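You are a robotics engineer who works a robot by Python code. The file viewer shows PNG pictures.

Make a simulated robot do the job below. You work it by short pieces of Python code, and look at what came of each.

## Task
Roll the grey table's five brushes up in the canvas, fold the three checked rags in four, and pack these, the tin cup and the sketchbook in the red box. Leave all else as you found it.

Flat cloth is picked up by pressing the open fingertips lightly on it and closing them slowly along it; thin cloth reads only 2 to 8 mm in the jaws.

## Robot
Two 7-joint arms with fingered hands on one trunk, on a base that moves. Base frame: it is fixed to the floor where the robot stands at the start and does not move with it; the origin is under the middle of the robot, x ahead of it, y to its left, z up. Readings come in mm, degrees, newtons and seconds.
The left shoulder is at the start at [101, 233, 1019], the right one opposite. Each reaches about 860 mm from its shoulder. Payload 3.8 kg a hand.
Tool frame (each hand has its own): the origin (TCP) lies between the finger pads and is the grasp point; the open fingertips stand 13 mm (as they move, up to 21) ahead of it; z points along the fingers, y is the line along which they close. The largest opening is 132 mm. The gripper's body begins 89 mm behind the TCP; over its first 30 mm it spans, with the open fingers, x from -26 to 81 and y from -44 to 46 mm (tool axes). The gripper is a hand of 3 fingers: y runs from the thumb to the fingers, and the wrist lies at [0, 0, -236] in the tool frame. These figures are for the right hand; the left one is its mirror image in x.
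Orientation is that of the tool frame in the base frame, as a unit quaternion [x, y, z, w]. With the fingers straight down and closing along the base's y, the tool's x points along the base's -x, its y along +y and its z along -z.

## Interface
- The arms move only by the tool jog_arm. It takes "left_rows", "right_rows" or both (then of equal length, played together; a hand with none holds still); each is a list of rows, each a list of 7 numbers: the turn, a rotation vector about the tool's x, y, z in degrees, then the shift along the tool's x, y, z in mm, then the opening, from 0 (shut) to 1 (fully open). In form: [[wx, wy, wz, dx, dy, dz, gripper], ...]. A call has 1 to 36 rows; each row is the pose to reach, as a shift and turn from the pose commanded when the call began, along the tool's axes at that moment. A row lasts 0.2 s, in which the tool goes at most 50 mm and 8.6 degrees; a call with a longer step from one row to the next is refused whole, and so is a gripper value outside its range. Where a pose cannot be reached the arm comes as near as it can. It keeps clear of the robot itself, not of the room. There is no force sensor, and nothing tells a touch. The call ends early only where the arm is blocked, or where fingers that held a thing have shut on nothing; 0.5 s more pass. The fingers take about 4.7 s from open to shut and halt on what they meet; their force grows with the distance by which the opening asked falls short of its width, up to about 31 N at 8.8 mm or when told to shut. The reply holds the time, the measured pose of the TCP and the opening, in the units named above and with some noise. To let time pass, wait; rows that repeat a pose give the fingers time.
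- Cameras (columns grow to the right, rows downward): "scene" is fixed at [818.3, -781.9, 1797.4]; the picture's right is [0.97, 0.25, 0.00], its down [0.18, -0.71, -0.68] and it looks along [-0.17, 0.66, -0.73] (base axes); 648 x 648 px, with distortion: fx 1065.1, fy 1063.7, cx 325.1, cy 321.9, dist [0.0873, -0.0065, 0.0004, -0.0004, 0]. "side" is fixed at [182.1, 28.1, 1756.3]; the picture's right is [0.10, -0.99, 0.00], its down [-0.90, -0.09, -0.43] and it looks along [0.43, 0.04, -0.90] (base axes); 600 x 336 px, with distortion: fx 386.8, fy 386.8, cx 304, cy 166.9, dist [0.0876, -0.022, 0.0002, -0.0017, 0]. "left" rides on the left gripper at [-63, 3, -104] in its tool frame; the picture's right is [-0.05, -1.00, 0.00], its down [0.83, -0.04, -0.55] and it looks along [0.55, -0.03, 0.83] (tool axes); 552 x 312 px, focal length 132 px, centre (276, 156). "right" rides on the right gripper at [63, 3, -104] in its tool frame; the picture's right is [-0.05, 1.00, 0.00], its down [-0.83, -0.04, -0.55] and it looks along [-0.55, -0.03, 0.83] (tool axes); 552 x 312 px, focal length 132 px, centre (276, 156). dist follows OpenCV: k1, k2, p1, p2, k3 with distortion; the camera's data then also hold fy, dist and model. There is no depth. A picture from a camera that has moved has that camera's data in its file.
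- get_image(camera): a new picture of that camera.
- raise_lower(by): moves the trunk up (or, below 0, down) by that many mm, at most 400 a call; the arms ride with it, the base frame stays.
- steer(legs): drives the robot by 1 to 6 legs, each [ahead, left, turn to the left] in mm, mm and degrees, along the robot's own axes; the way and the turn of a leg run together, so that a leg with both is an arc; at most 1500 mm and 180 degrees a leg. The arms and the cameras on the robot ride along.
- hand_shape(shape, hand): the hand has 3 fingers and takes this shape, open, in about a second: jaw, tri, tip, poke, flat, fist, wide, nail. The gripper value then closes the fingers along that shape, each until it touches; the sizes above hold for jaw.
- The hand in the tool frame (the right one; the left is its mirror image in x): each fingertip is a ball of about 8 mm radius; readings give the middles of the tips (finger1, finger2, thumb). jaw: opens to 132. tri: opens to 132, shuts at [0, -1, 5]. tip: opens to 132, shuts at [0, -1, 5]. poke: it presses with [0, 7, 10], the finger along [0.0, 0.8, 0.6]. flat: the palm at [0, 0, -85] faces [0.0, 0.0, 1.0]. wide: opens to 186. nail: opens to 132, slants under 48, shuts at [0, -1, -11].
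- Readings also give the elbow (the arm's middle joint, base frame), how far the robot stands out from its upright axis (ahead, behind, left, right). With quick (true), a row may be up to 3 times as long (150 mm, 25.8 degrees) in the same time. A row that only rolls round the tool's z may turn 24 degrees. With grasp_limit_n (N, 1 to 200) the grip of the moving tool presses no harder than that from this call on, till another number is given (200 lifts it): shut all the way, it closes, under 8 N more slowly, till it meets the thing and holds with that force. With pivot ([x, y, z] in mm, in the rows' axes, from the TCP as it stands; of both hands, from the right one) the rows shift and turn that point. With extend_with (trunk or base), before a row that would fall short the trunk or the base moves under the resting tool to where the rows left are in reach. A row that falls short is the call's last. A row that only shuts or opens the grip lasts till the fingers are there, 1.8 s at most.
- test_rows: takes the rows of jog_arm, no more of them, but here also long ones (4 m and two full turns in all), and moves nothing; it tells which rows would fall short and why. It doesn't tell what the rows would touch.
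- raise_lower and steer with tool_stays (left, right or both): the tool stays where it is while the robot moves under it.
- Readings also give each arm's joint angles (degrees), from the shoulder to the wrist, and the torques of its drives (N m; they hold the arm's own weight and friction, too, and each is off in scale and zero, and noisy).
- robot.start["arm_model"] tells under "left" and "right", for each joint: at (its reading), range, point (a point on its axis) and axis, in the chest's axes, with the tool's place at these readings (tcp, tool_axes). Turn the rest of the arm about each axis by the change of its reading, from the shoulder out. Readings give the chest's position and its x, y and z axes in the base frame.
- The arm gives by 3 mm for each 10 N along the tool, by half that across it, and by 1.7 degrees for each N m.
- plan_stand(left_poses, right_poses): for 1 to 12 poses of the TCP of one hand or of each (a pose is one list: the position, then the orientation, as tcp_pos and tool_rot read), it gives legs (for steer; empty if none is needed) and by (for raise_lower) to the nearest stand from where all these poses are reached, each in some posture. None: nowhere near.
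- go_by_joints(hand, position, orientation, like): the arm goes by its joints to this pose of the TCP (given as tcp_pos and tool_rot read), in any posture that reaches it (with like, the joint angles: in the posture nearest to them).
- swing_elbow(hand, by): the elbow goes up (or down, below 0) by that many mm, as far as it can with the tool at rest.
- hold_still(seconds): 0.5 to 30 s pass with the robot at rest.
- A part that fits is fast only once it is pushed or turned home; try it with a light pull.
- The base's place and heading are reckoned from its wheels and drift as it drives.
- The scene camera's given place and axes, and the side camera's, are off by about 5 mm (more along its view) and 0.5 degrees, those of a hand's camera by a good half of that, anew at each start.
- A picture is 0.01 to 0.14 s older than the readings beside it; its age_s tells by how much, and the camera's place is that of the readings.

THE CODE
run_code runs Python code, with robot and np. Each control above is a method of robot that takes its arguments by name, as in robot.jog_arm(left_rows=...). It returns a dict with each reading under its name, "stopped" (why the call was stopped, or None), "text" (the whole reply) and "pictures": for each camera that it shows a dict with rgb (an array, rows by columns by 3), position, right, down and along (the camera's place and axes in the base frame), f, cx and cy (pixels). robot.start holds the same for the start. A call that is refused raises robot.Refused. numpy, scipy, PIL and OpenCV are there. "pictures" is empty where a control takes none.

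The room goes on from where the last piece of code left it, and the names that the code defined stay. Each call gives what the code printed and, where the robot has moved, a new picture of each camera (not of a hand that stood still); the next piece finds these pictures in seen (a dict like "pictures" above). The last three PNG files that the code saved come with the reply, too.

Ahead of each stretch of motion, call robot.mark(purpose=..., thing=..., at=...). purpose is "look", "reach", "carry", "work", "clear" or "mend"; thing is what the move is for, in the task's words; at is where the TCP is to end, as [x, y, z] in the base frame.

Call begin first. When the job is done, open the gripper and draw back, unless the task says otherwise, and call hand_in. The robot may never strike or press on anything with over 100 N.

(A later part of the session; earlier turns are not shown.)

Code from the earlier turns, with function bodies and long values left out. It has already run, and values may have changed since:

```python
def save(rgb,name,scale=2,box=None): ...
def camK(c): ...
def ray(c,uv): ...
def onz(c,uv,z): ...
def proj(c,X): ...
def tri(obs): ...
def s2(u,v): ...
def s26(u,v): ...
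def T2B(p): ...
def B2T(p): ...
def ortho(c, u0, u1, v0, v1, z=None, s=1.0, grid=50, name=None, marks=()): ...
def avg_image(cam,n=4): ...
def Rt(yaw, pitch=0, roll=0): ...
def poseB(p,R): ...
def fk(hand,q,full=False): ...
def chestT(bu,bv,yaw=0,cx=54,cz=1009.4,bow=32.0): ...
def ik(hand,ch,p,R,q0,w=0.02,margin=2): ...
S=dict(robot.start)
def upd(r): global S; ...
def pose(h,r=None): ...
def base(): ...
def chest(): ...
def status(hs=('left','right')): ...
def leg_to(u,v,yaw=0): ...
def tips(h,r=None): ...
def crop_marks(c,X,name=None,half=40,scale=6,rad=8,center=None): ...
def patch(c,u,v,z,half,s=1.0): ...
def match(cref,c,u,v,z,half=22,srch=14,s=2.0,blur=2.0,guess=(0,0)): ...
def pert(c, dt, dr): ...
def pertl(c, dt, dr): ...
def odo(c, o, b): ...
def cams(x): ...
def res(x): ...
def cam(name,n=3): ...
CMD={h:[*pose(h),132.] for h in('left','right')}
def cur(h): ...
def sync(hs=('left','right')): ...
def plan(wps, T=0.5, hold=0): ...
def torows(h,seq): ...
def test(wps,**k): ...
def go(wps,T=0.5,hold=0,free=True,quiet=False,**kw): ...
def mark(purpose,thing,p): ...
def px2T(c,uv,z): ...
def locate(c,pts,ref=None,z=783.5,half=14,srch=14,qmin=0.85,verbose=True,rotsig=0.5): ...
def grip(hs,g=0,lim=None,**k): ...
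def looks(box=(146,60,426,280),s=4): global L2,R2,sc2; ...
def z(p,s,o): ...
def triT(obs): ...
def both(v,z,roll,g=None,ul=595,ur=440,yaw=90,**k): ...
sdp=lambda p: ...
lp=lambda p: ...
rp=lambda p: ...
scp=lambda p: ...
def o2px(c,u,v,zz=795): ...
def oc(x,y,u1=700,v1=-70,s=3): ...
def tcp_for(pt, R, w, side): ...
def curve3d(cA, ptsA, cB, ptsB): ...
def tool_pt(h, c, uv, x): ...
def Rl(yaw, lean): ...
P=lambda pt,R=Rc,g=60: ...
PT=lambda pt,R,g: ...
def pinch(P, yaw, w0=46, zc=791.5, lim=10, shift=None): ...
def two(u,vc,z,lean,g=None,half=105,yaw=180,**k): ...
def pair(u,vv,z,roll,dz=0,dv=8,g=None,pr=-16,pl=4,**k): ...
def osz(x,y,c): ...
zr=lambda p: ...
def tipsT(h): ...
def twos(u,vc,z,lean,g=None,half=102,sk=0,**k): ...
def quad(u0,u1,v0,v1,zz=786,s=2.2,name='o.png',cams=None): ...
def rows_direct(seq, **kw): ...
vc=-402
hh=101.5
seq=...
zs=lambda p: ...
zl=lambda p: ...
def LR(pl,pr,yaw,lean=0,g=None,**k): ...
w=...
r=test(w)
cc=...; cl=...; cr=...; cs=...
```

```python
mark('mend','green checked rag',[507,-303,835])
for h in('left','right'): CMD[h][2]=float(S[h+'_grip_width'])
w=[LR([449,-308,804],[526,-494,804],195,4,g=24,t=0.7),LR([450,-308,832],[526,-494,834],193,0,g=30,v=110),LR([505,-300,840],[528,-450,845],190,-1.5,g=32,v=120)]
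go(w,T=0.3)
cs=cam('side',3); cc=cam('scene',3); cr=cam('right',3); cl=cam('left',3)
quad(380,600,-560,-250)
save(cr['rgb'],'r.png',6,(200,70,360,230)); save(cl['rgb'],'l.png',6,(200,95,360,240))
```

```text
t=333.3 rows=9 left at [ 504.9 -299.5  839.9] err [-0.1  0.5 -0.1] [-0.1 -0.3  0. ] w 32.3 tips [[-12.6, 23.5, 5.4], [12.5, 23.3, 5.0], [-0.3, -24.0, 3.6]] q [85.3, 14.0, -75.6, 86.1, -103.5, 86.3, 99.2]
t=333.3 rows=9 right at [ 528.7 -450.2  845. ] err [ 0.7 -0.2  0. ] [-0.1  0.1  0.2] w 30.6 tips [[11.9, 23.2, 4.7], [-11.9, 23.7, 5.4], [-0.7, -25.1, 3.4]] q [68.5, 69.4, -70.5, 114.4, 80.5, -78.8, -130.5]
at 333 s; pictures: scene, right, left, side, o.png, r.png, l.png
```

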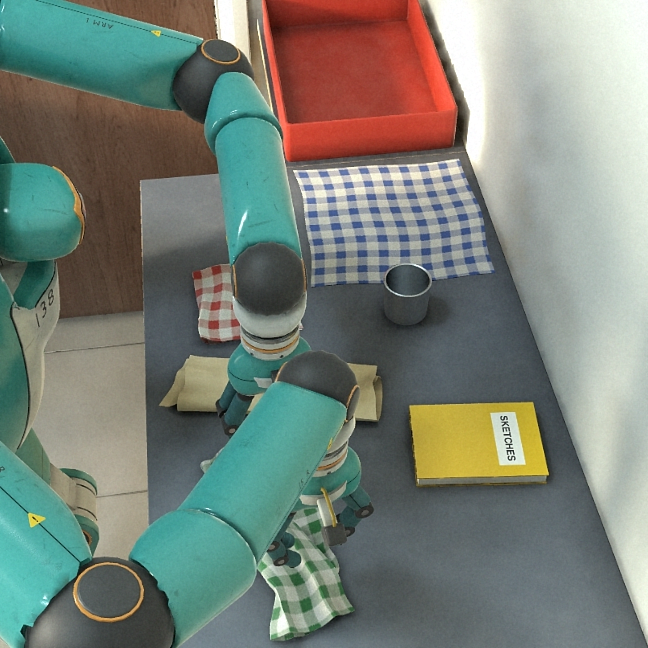

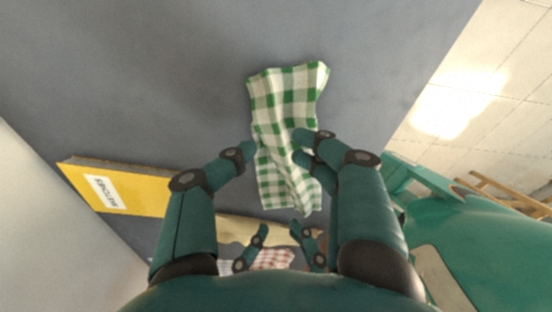

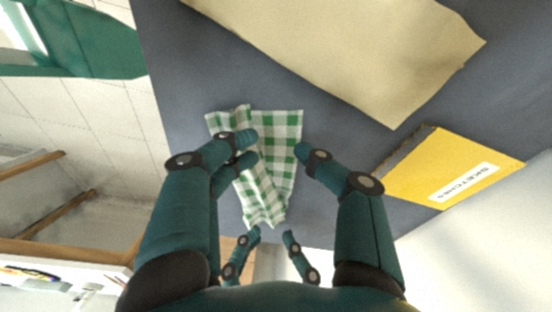

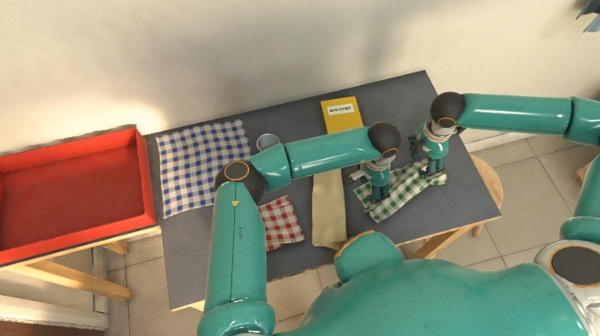

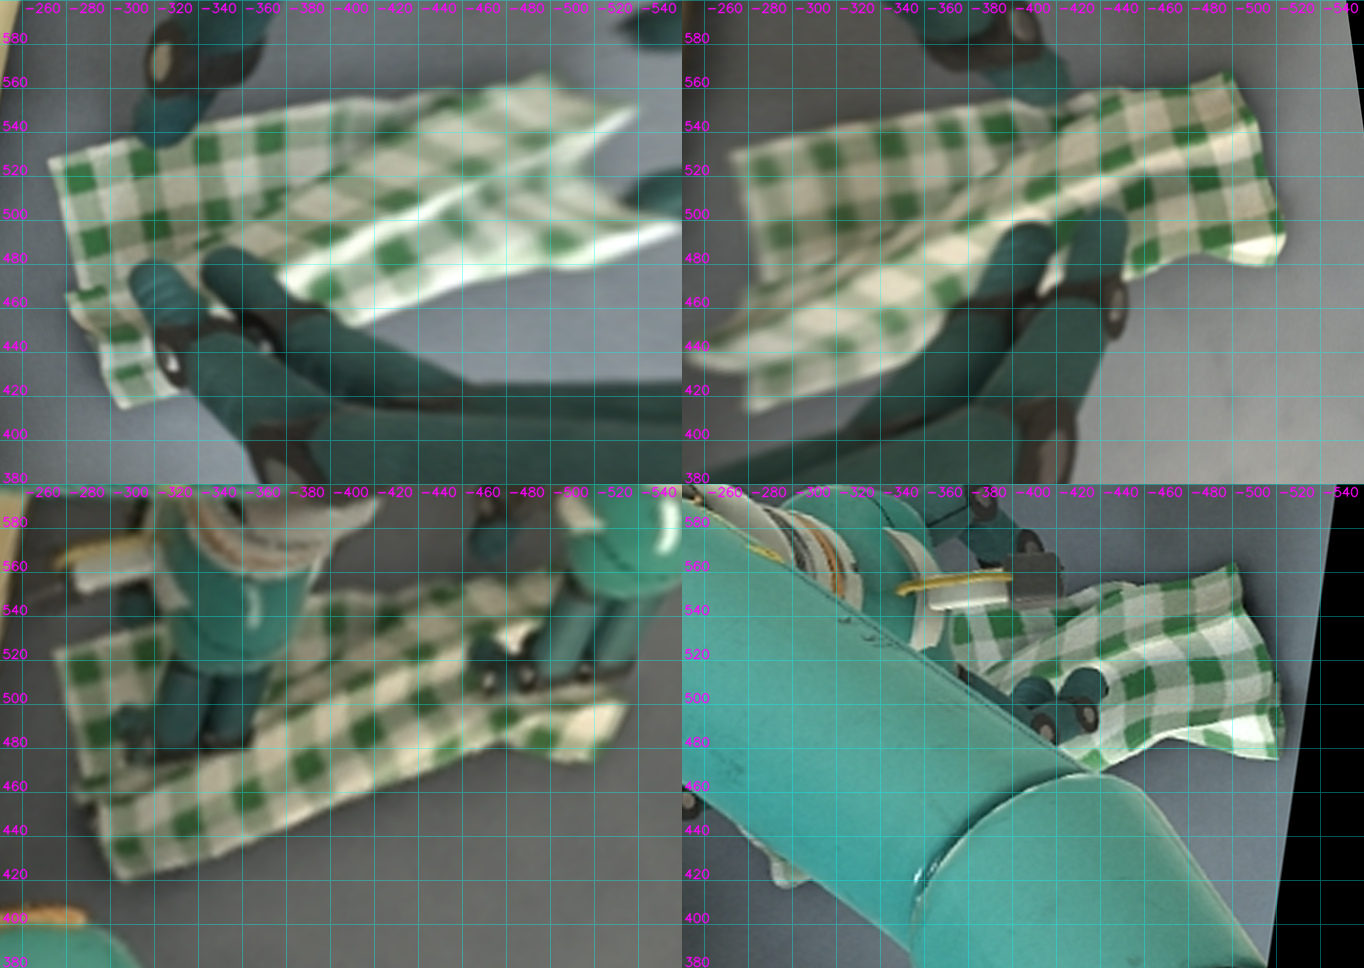

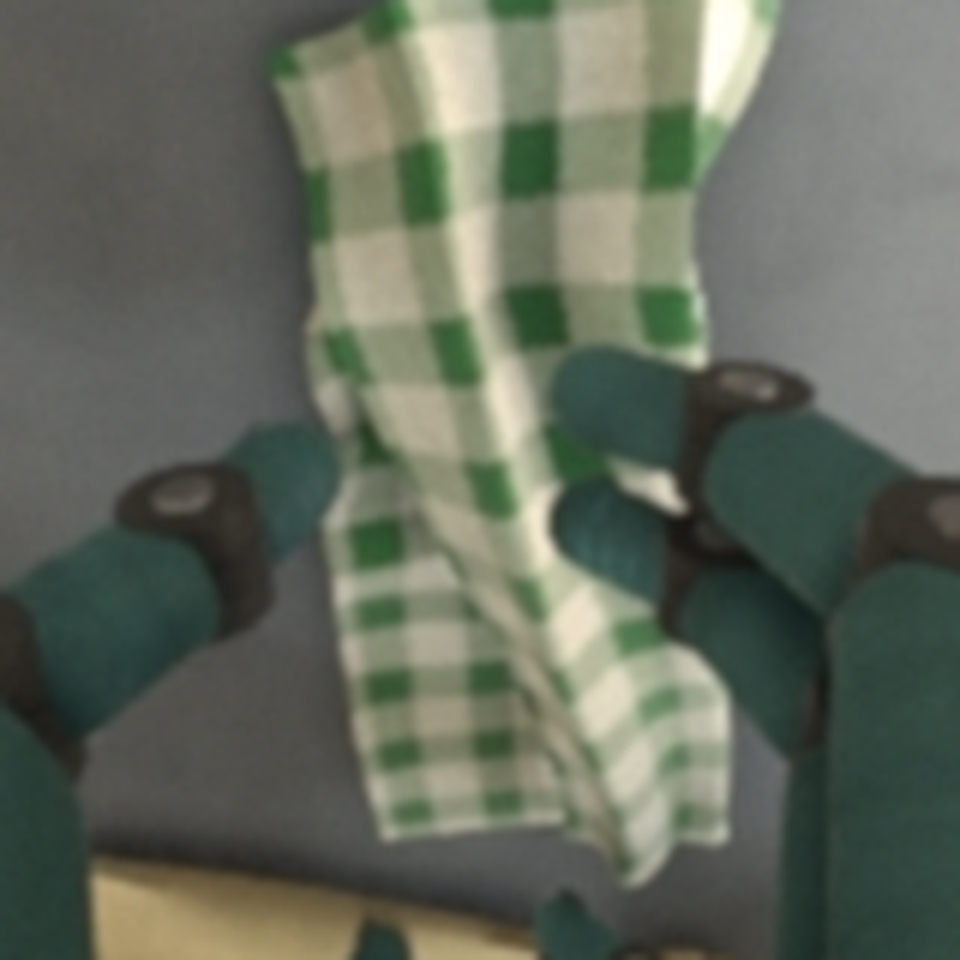

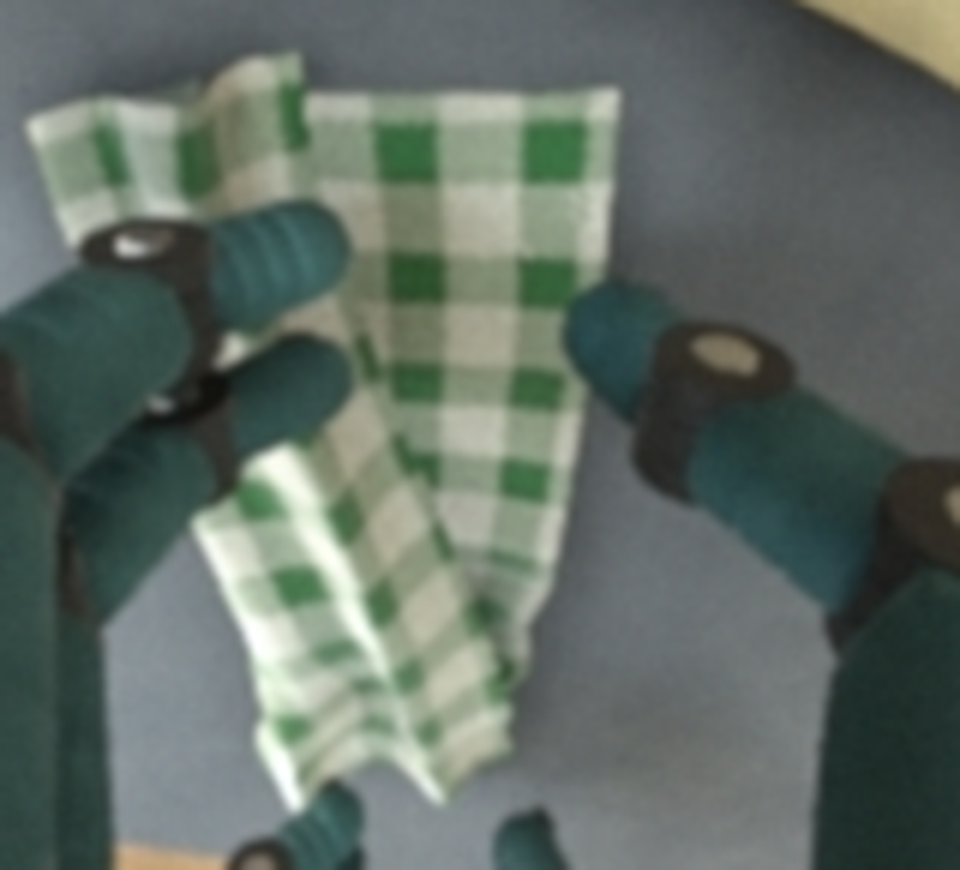

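```python
w=[{'left':([490,-200,875],Rl(180,-1.5),32),'right':([515,-360,835],Rl(192,-1.5),30),'v':170},{'left':([480,-130,890],Rl(180,-1.5),32),'right':([503,-300,806],Rl(193,-1.5),30),'v':130}]
w_l=[{'right':([503,-300,793],Rl(193,-3.5),30)},{'right':([490,-320,900],Rl(190,-3),None)},{'right':([440,-330,1095],Rl(170,-3),None)}]
w_d=[{'right':([400,-315,1085],Rl(160,-3),None)},{'right':([510,-425,945],Rl(160,-3),None)},{'right':([630,-545,803],Rl(160,-3),None)},{'right':([665,-575,803],Rl(160,-3),None)}]
r=test(w+w_l+w_d)
print(robot.start['arm_model']['right'].keys() if isinstance(robot.start['arm_model']['right'],dict) else '')
try:
    print([j['range'] for j in robot.start['arm_model']['right']['joints']])
except Exception as e: print(robot.start['arm_model']['right'])
```

```text
28 rows: every row is in reach
left fingertips at the last pose, as now bent (base frame): [[469.0, 66.0, 889.0], [478.0, 44.0, 889.0], [519.0, 73.0, 889.0]]
right fingertips at the last pose, as now bent (base frame): [[808.0, -294.0, 799.0], [808.0, -270.0, 798.0], [857.0, -281.0, 797.0]]
dict_keys(['at', 'range', 'point', 'axis', 'slides', 'tcp', 'tool_axes'])
{'at': [148.99, 61.06, -72.24, 115.2, 126.48, -97.6, 0.92], 'range': [[-66.0, 170.0], [-23.0, 147.0], [-147.0, 147.0], [2.0, 144.0], [-164.0, 164.0], [-115.0, 115.0], [-172.0, 172.0]], 'point': [[20.0, -173.9, 0.0], [30.5, -231.7, 36.2], [66.4, -278.1, 113.1], [152.6, -360.6, 307.0], [155.2, -268.1, 344.2], [137.6, -67.6, 364.9], [166.8, -67.5, 318.3]], 'axis': [[0.0, -0.9553, 0.2955], [0.8571, -0.1522, -0.4922], [0.3714, -0.4794, 0.7951], [-0.9251, -0.1186, 0.3607], [-0.087, 0.9909, 0.1027], [0.8472, 0.0193, 0.531], [0.5311, 0.001, -0.8473]], 'slides': [False, False, False, False, False, False, False], 'tcp': [263.1, -67.3, 164.7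], 'tool_axes': [[-0.8473, -0.0034, -0.5311], [-0.0034, 1.0, -0.0009], [0.5311, 0.001, -0.8473]]}
at 333 s; pictures: scene, side
```

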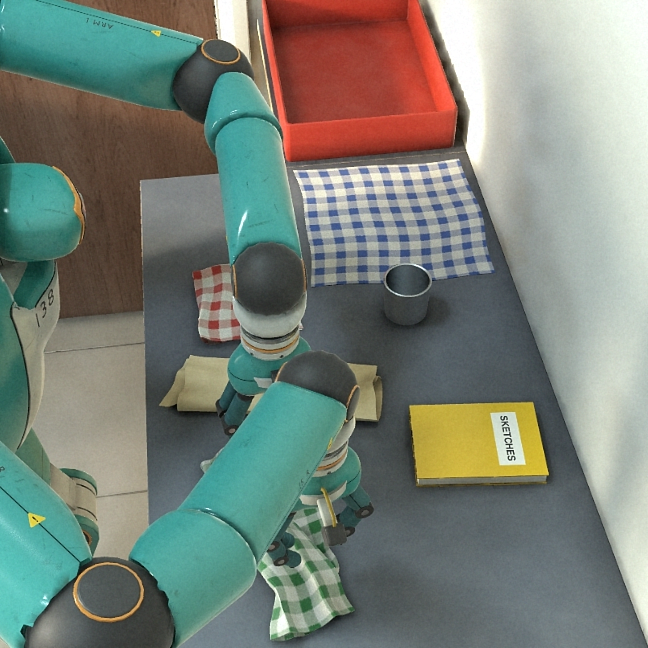

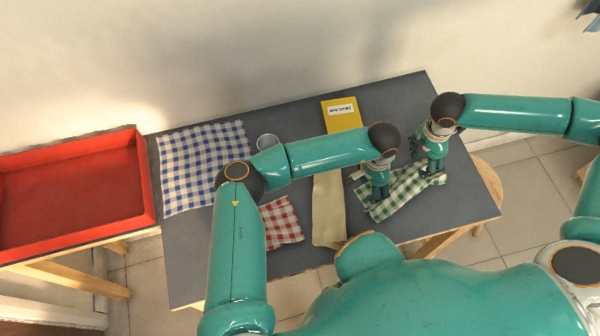

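```python
mark('mend','green checked rag',[503,-299,803])
w=[{'left':([490,-200,875],Rl(180,-1.5),32),'right':([515,-360,835],Rl(192,-1.5),29),'v':170},{'left':([480,-130,890],Rl(180,-1.5),32),'right':([504,-299,805],Rl(193,-1.5),27),'v':130}]
go(w,T=0.4)
cr=cam('right',3)
print(tipsT('right'))
ortho(cr,430,570,-380,-240,z=785,s=5,grid=20,marks=tipsT('right'),name='o.png')
```

```text
t=335.2 rows=8 left at [ 479.9 -129.6  889.9] err [-0.1  0.4 -0.1] [0.2 0.  0. ] w 32.3 tips [[-12.6, 23.5, 5.4], [12.5, 23.3, 5.0], [-0.3, -24.0, 3.6]] q [81.0, 44.7, -71.4, 118.9, -98.2, 89.4, 90.9]
t=335.2 rows=8 right at [ 504.3 -299.1  805.4] err [ 0.3 -0.1  0.4] [-0.   0.  -0.2] w 27.4 tips [[11.9, 22.0, 5.0], [-11.4, 22.2, 5.3], [-0.1, -23.1, 4.3]] q [71.2, 45.0, -75.1, 111.3, 71.5, -83.3, -112.7]
[[ 485.4 -315.6  801. ]
 [ 480.  -293.   800.7]
 [ 526.7 -293.9  800.5]]
at 335 s; pictures: scene, right, left, side, o.png
```

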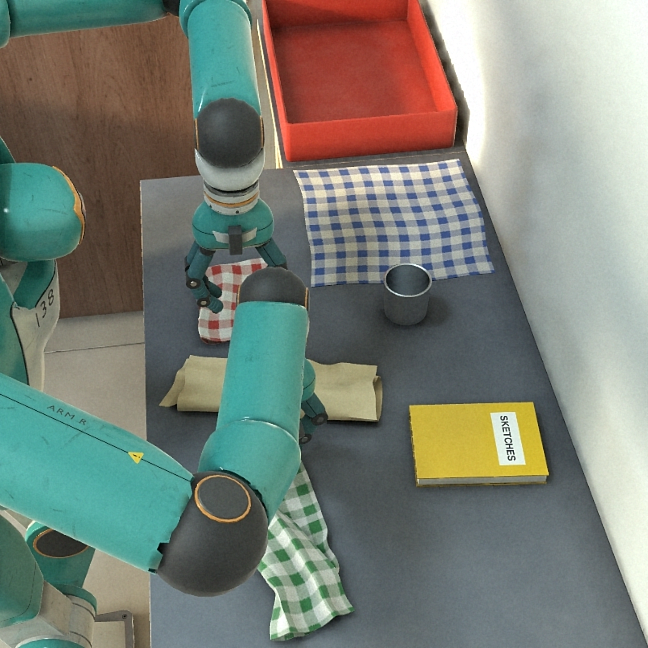

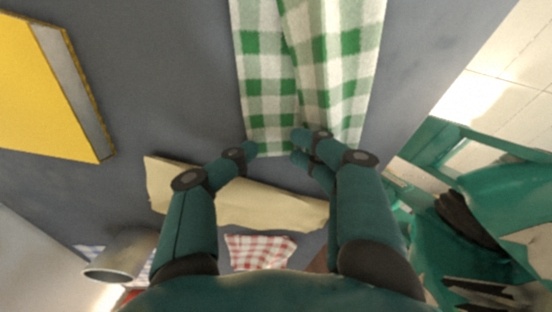

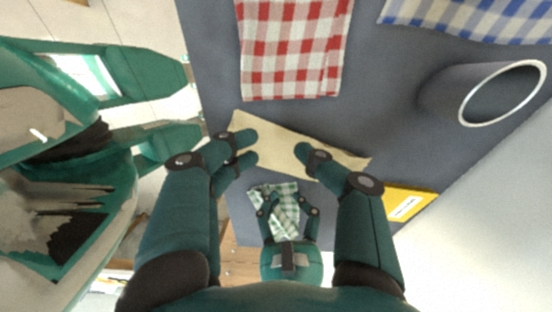

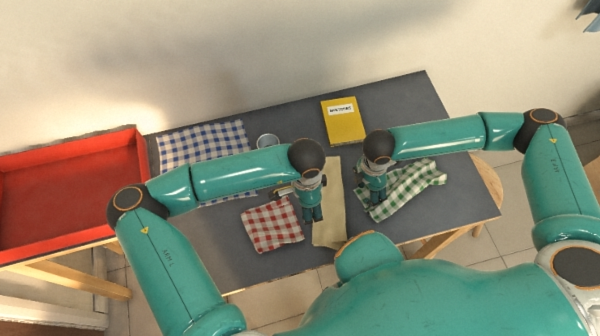

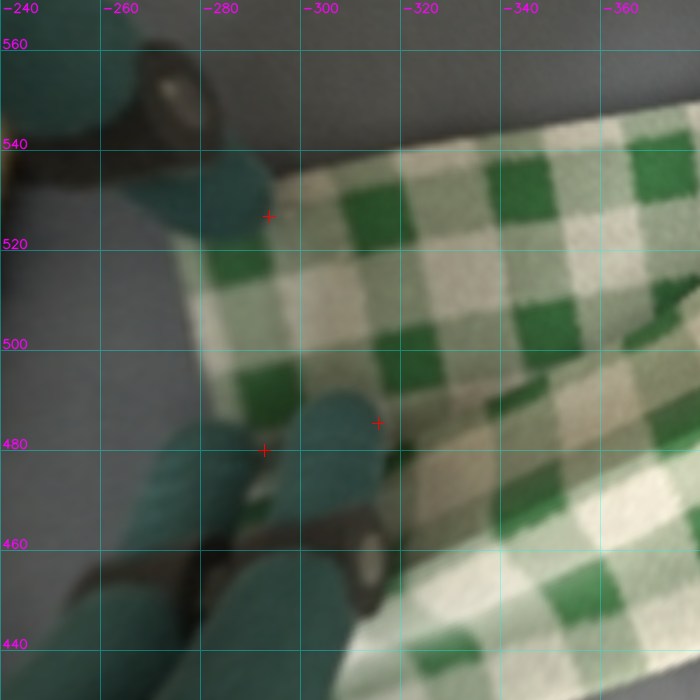

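```python
mark('mend','green checked rag',[507,-297,792])
r=pinch({'right':(507,-297.5)},193,w0=26)
if S['right_grip_width']>3:
    mark('mend','green checked rag',[450,-340,1100])
    go([{'right':([495,-320,880],Rl(190,-3),None),'v':150},{'right':([470,-350,1000],Rl(182,-3),None),'v':200},{'right':([450,-345,1100],Rl(172,-3),None),'v':200}],T=0.4)
cs=cam('side',1); cc=cam('scene',1); cr=cam('right',1); cl=cam('left',1)
save(cr['rgb'],'r.png',6,(200,70,360,230)); save(cl['rgb'],'l.png',5,(170,130,370,300)); save(cs['rgb'],'s.png',6,(340,130,500,260))
```

```text
t=336.3 rows=3 right at [ 508.1 -296.4  795.2] err [1.1 1.1 3.7] [ 0.3 -0.3 -0. ] w 25.8 tips [[12.6, 21.2, 4.6], [-11.9, 20.9, 5.0], [0.0, -19.6, 3.9]] q [70.5, 44.1, -75.6, 109.7, 70.2, -82.3, -113.4]
t=337.2 rows=2 right at [ 507.2 -297.4  792.5] err [0.2 0.1 1. ] [ 0.2 -0.1 -0. ] w 16.0 tips [[12.2, 11.9, 2.5], [-11.9, 11.1, 2.8], [-0.6, -7.7, 0.1]] q [70.7, 43.5, -75.6, 107.8, 72.3, -82.8, -114.9]
t=337.9 rows=1 right at [ 506.6 -297.5  792.9] err [-0.4  0.   1.4] [ 0.2 -0.  -0. ] w 8.7 tips [[13.1, 9.6, 3.8], [-11.7, 6.9, 3.0], [0.2, -6.1, 1.3]] q [70.7, 43.5, -75.6, 107.8, 72.4, -82.9, -114.9]
t=340.8 rows=11 right at [ 450.  -346.  1100.7] err [-0.  -1.   0.7] [ 0.1 -0.3  0.3] w 0.8 tips [[11.5, 4.8, 2.4], [-12.0, 6.3, 5.2], [0.2, -5.1, 1.9]] q [97.0, 64.9, -52.8, 124.9, 115.3, -102.2, -86.7]
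at 341 s; pictures: scene, right, side, r.png, l.png, s.png
```

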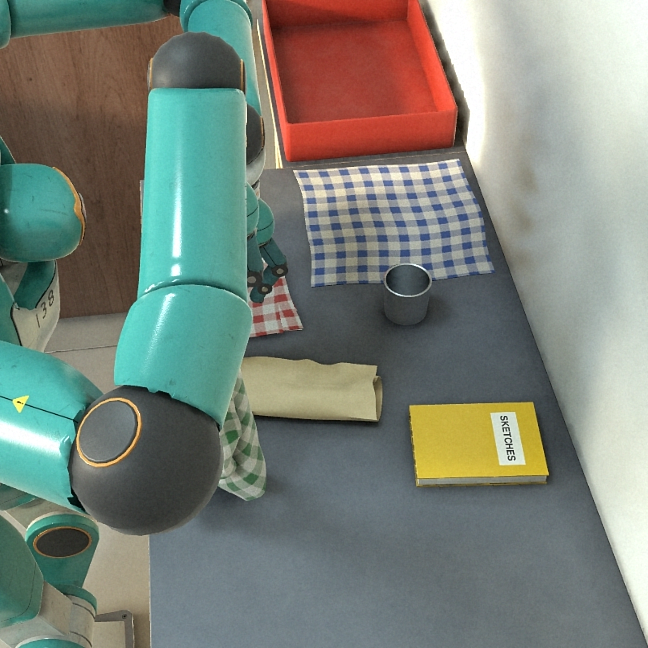

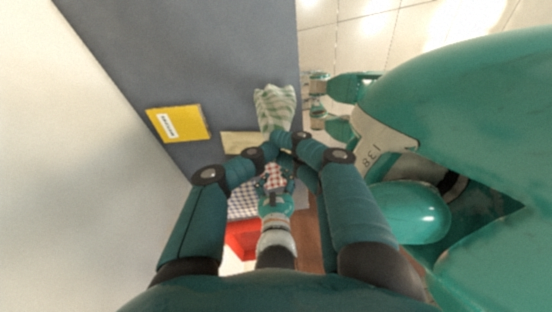

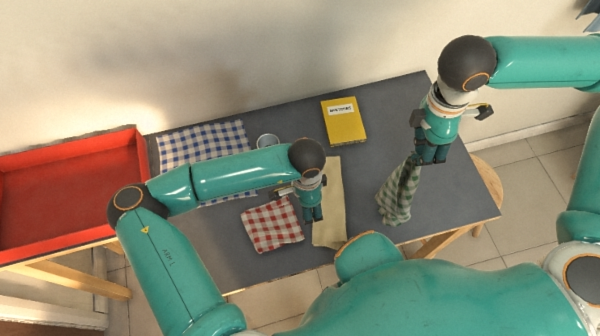

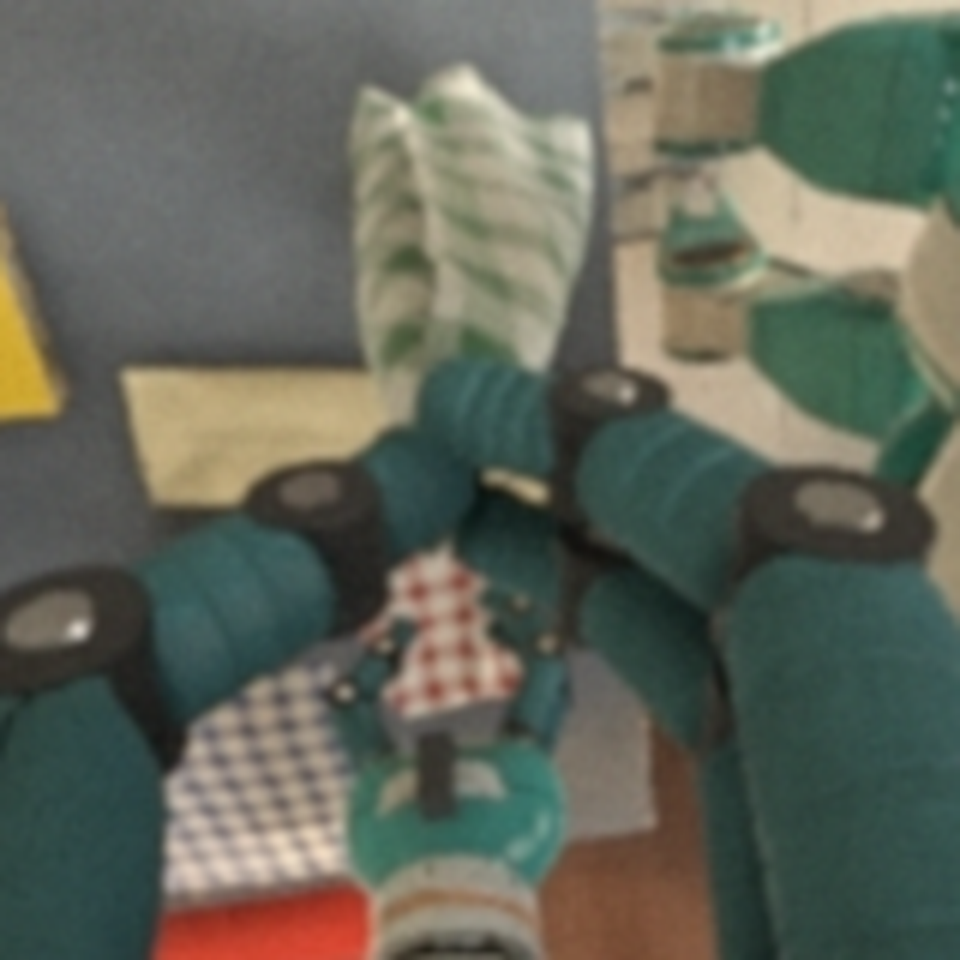

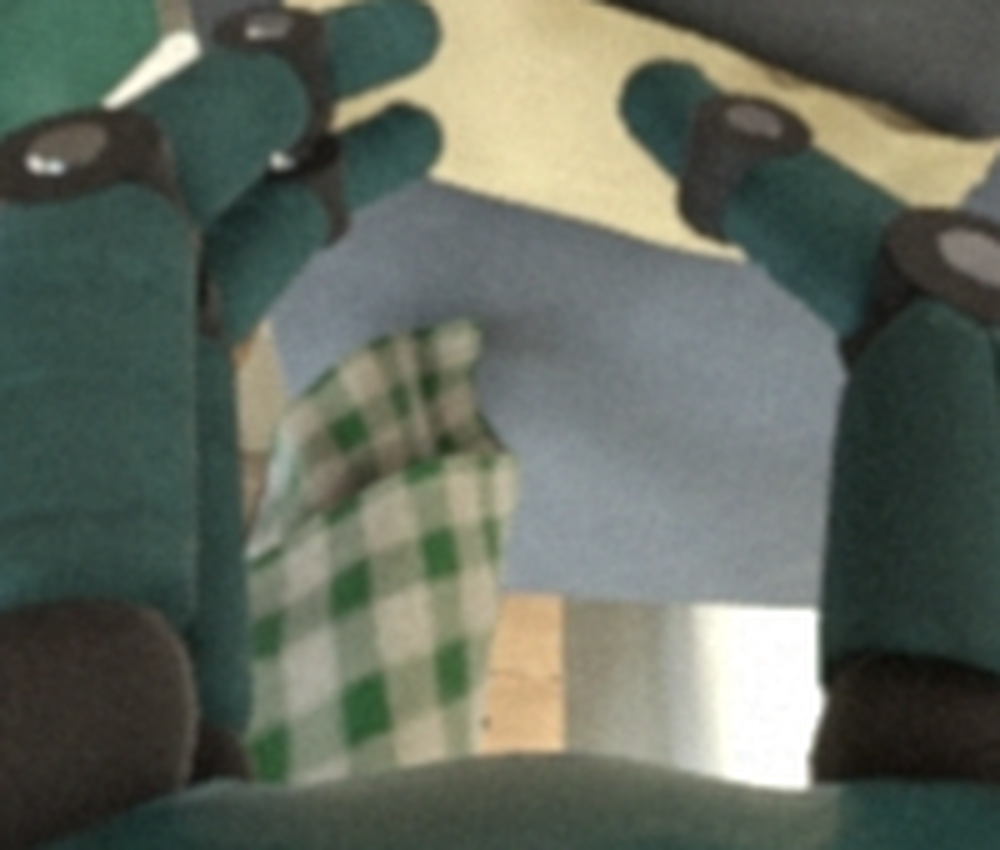

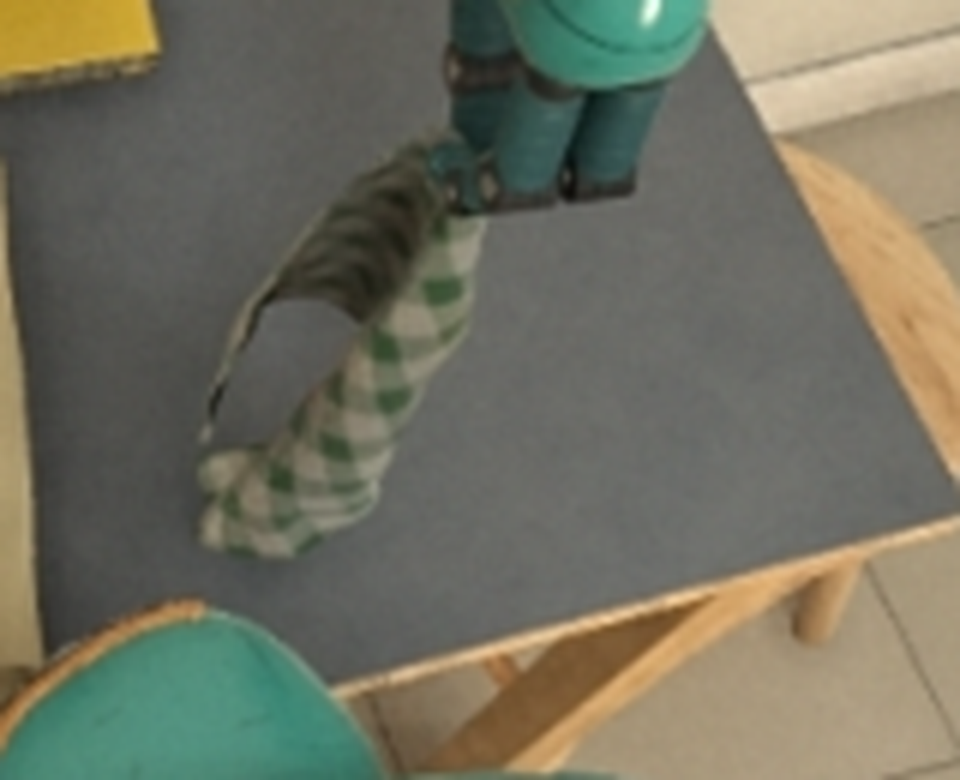

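```python
import time
time.sleep(1.5)
cs=cam('side',1); cc=cam('scene',1); cr=cam('right',1); cl=cam('left',1)
save(cl['rgb'],'l.png',8,(205,180,300,295)); save(cs['rgb'],'s.png',10,(360,140,440,235)); save(cc['rgb'],'sc.png',6,(200,350,300,520))
print(robot.get_image(camera='side').get('t'))
```

```text
None
at 345 s; pictures: l.png, s.png, sc.png
```

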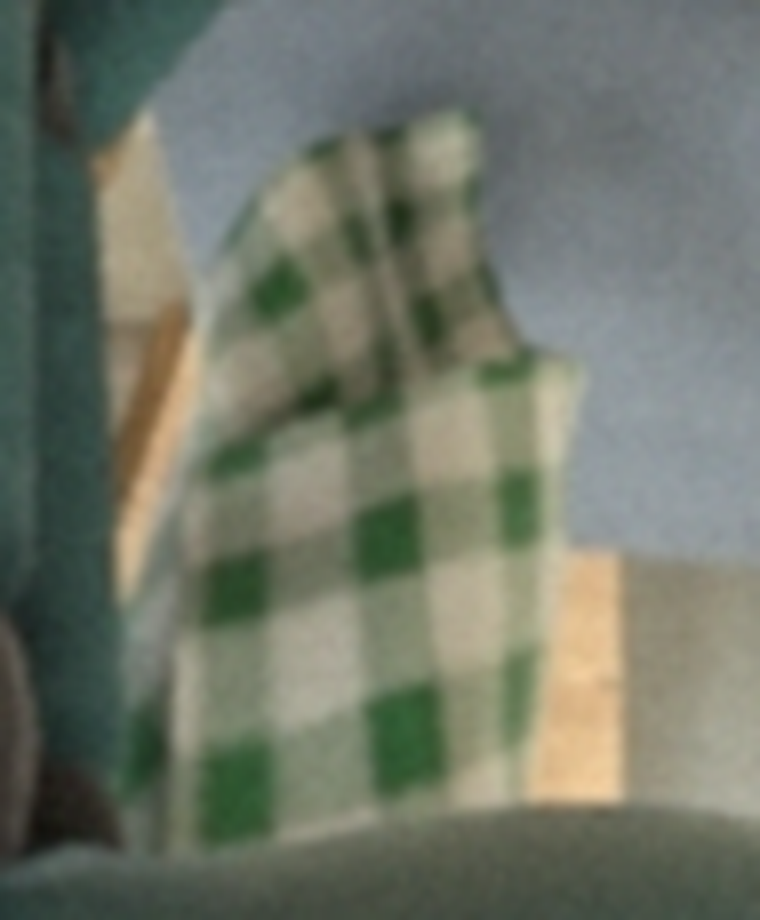

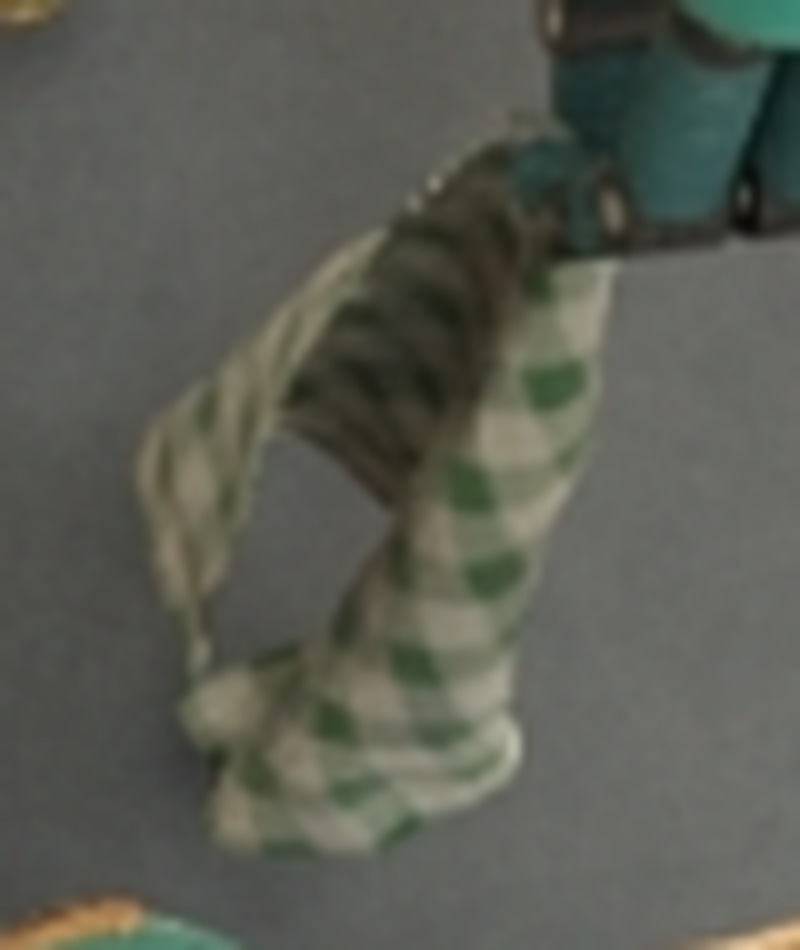

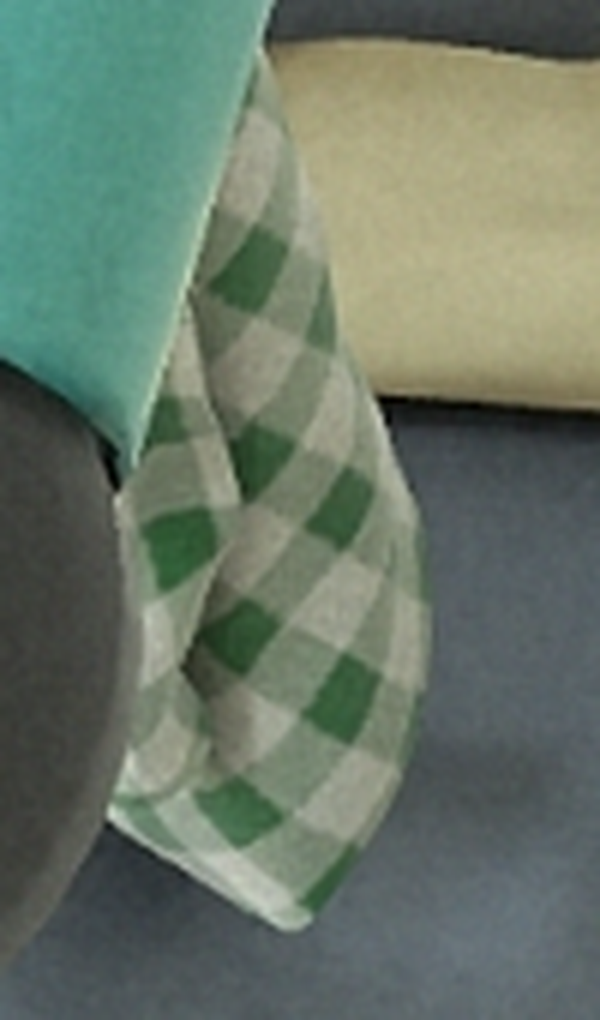

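```python
zl=lambda p:z(p,8,(205,180)); zs=lambda p:z(p,10,(360,140))
print('C4',triT([(cs,zs((200,685))),(cl,zl((198,470)))]))
print('bend',triT([(cs,zs((290,420))),(cl,zl((582,365)))]))
print('bend2',triT([(cs,zs((145,470))),(cl,zl((582,365)))]))
print('tail',triT([(cs,zs((190,710))),(cl,zl((465,115)))]))
print(B2T(cl['position']), S['right_grip_width'])
cs=cam('side',1); cl=cam('left',1);cr=cam('right',1)
save(cl['rgb'],'l.png',8,(205,180,300,295)); save(cs['rgb'],'s.png',10,(360,140,440,235)); save(cr['rgb'],'r.png',10,(240,70,320,170))
```

```text
C4 (array([ 419.3, -290.5,  898.6]), [4.1, 4.1])
bend (array([ 496.8, -356.9,  837.2]), [4.9, 4.9])
bend2 (array([ 490.5, -310.5,  860.7]), [0.3, 0.3])
tail (array([ 452.6, -323. ,  778.2]), [1.2, 1.2])
[478.6 -68.5 994.2] 0.8
at 347 s; pictures: l.png, s.png, r.png
```

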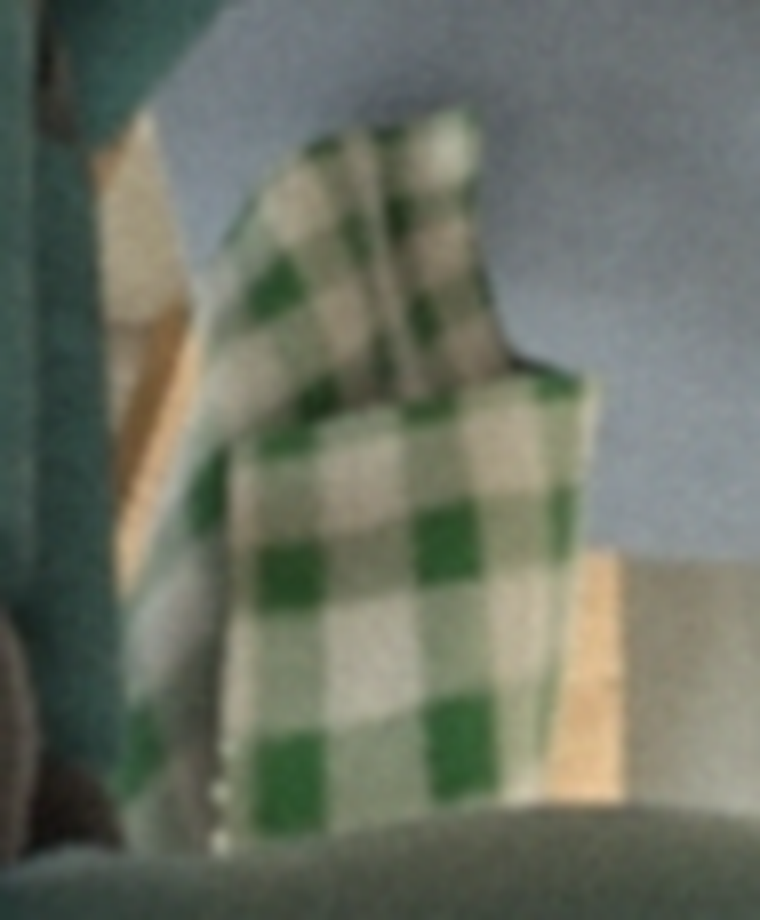

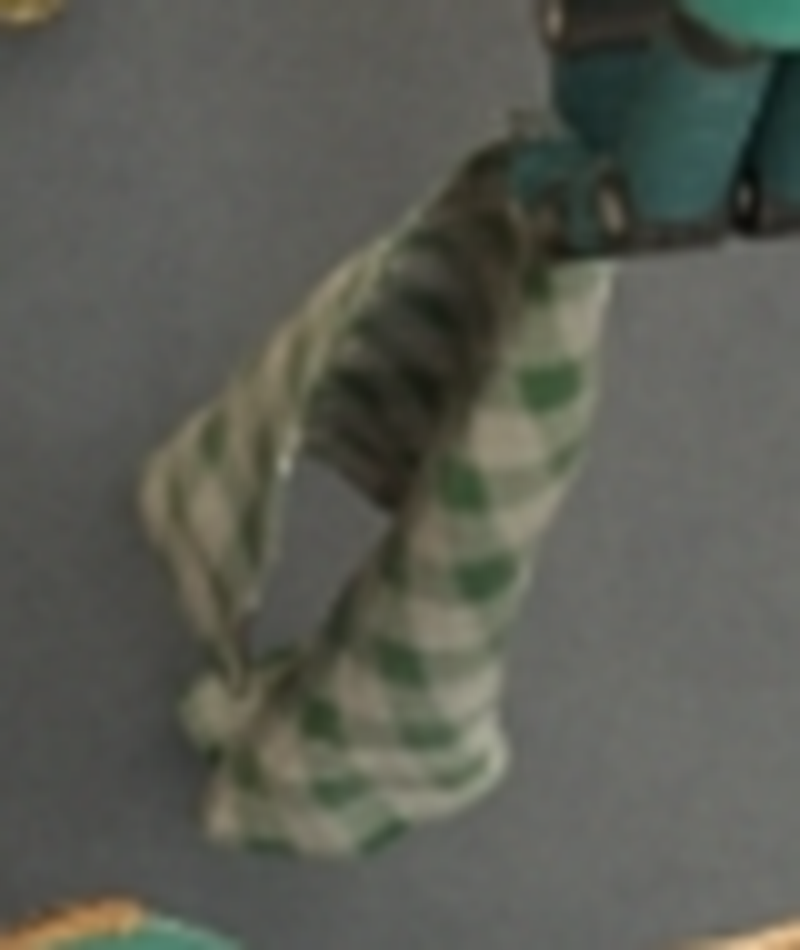

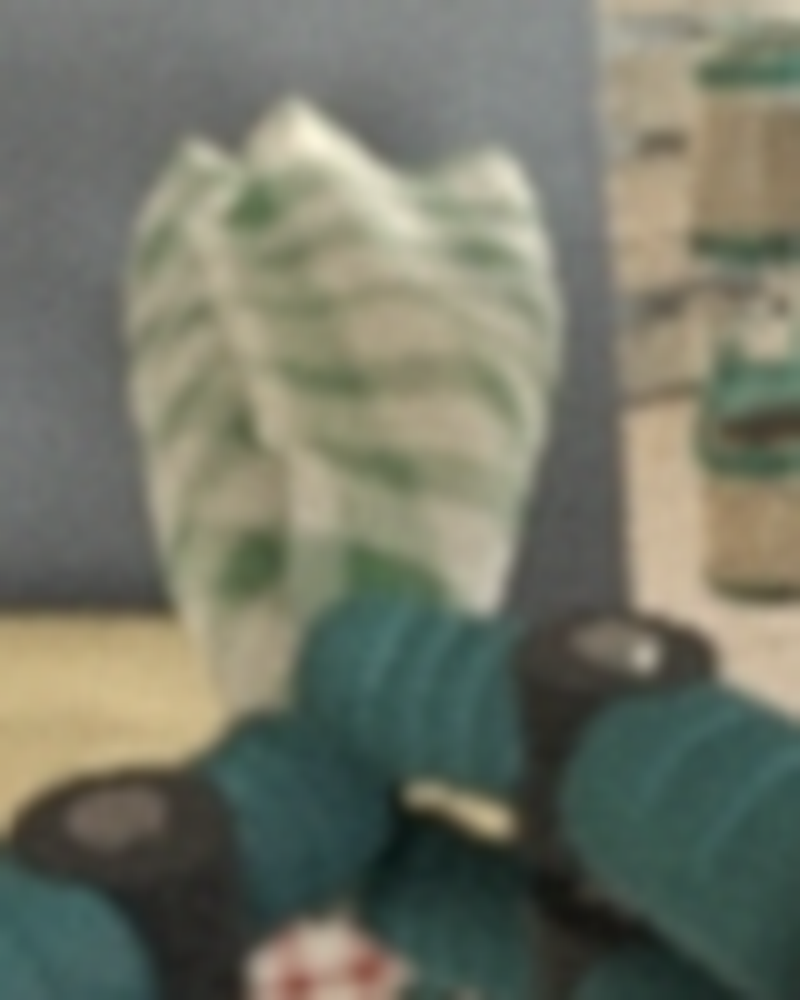

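```python
Ra=Rt(180,0,55)
w=[{'right':([455,-350,1114],Rl(155,-3),None),'left':([484,-150,900],Rt(180,0,14),36)},{'right':([462,-365,1114],Rl(100,-3),None),'left':([495,-235,935],Rt(180,0,50),42)},{'right':([465,-370,1100],Rl(92,-3),None),'left':([500,-255,940],Ra,42),'t':0.4}]
w2=[{'left':([505,-355,910],Ra,42)},{'left':([505,-300,960],Rt(180,0,35),None),'right':([500,-470,1050],Rl(45,-3),None)},{'left':([560,-290,1030],Rt(180,0,0),None),'right':([560,-500,1015],Rl(0,-3),None)}]
r=test(w+w2)
if 'every row' in r['text']:
    mark('mend','green checked rag',[500,-255,940])
    go(w,T=0.4)
    cs=cam('side',1); cc=cam('scene',1); cr=cam('right',1); cl=cam('left',1)
    save(cl['rgb'],'l.png',3); save(cs['rgb'],'s.png',8,(330,130,460,235)); save(cc['rgb'],'sc.png',4,(170,330,370,560))
```

```text
27 rows: every row is in reach
left fingertips at the last pose, as now bent (base frame): [[603.0, -53.0, 1028.0], [612.0, -75.0, 1028.0], [653.0, -45.0, 1029.0]]
right fingertips at the last pose, as now bent (base frame): [[706.0, -239.0, 1012.0], [718.0, -260.0, 1010.0], [702.0, -254.0, 1012.0]]
t=351.0 rows=13 left at [ 500.6 -255.2  939.8] err [ 0.6 -0.2 -0.2] [-0.1 -0.  -0.2] w 41.4 tips [[-11.5, 29.3, 4.4], [11.8, 29.1, 5.9], [0.7, -29.9, 3.4]] q [57.7, 47.6, -54.5, 118.6, -96.0, 45.3, 69.5]
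t=351.0 rows=13 right at [ 465.1 -370.3 1099.4] err [ 0.1 -0.3 -0.6] [0.2 0.1 0. ] w 0.8 tips [[11.5, 4.8, 2.4], [-12.0, 6.3, 5.2], [-0.1, -4.2, 1.7]] q [100.8, 74.1, -60.6, 125.6, 115.2, -94.5, -15.4]
at 351 s; pictures: scene, right, left, side, l.png, s.png, sc.png
```

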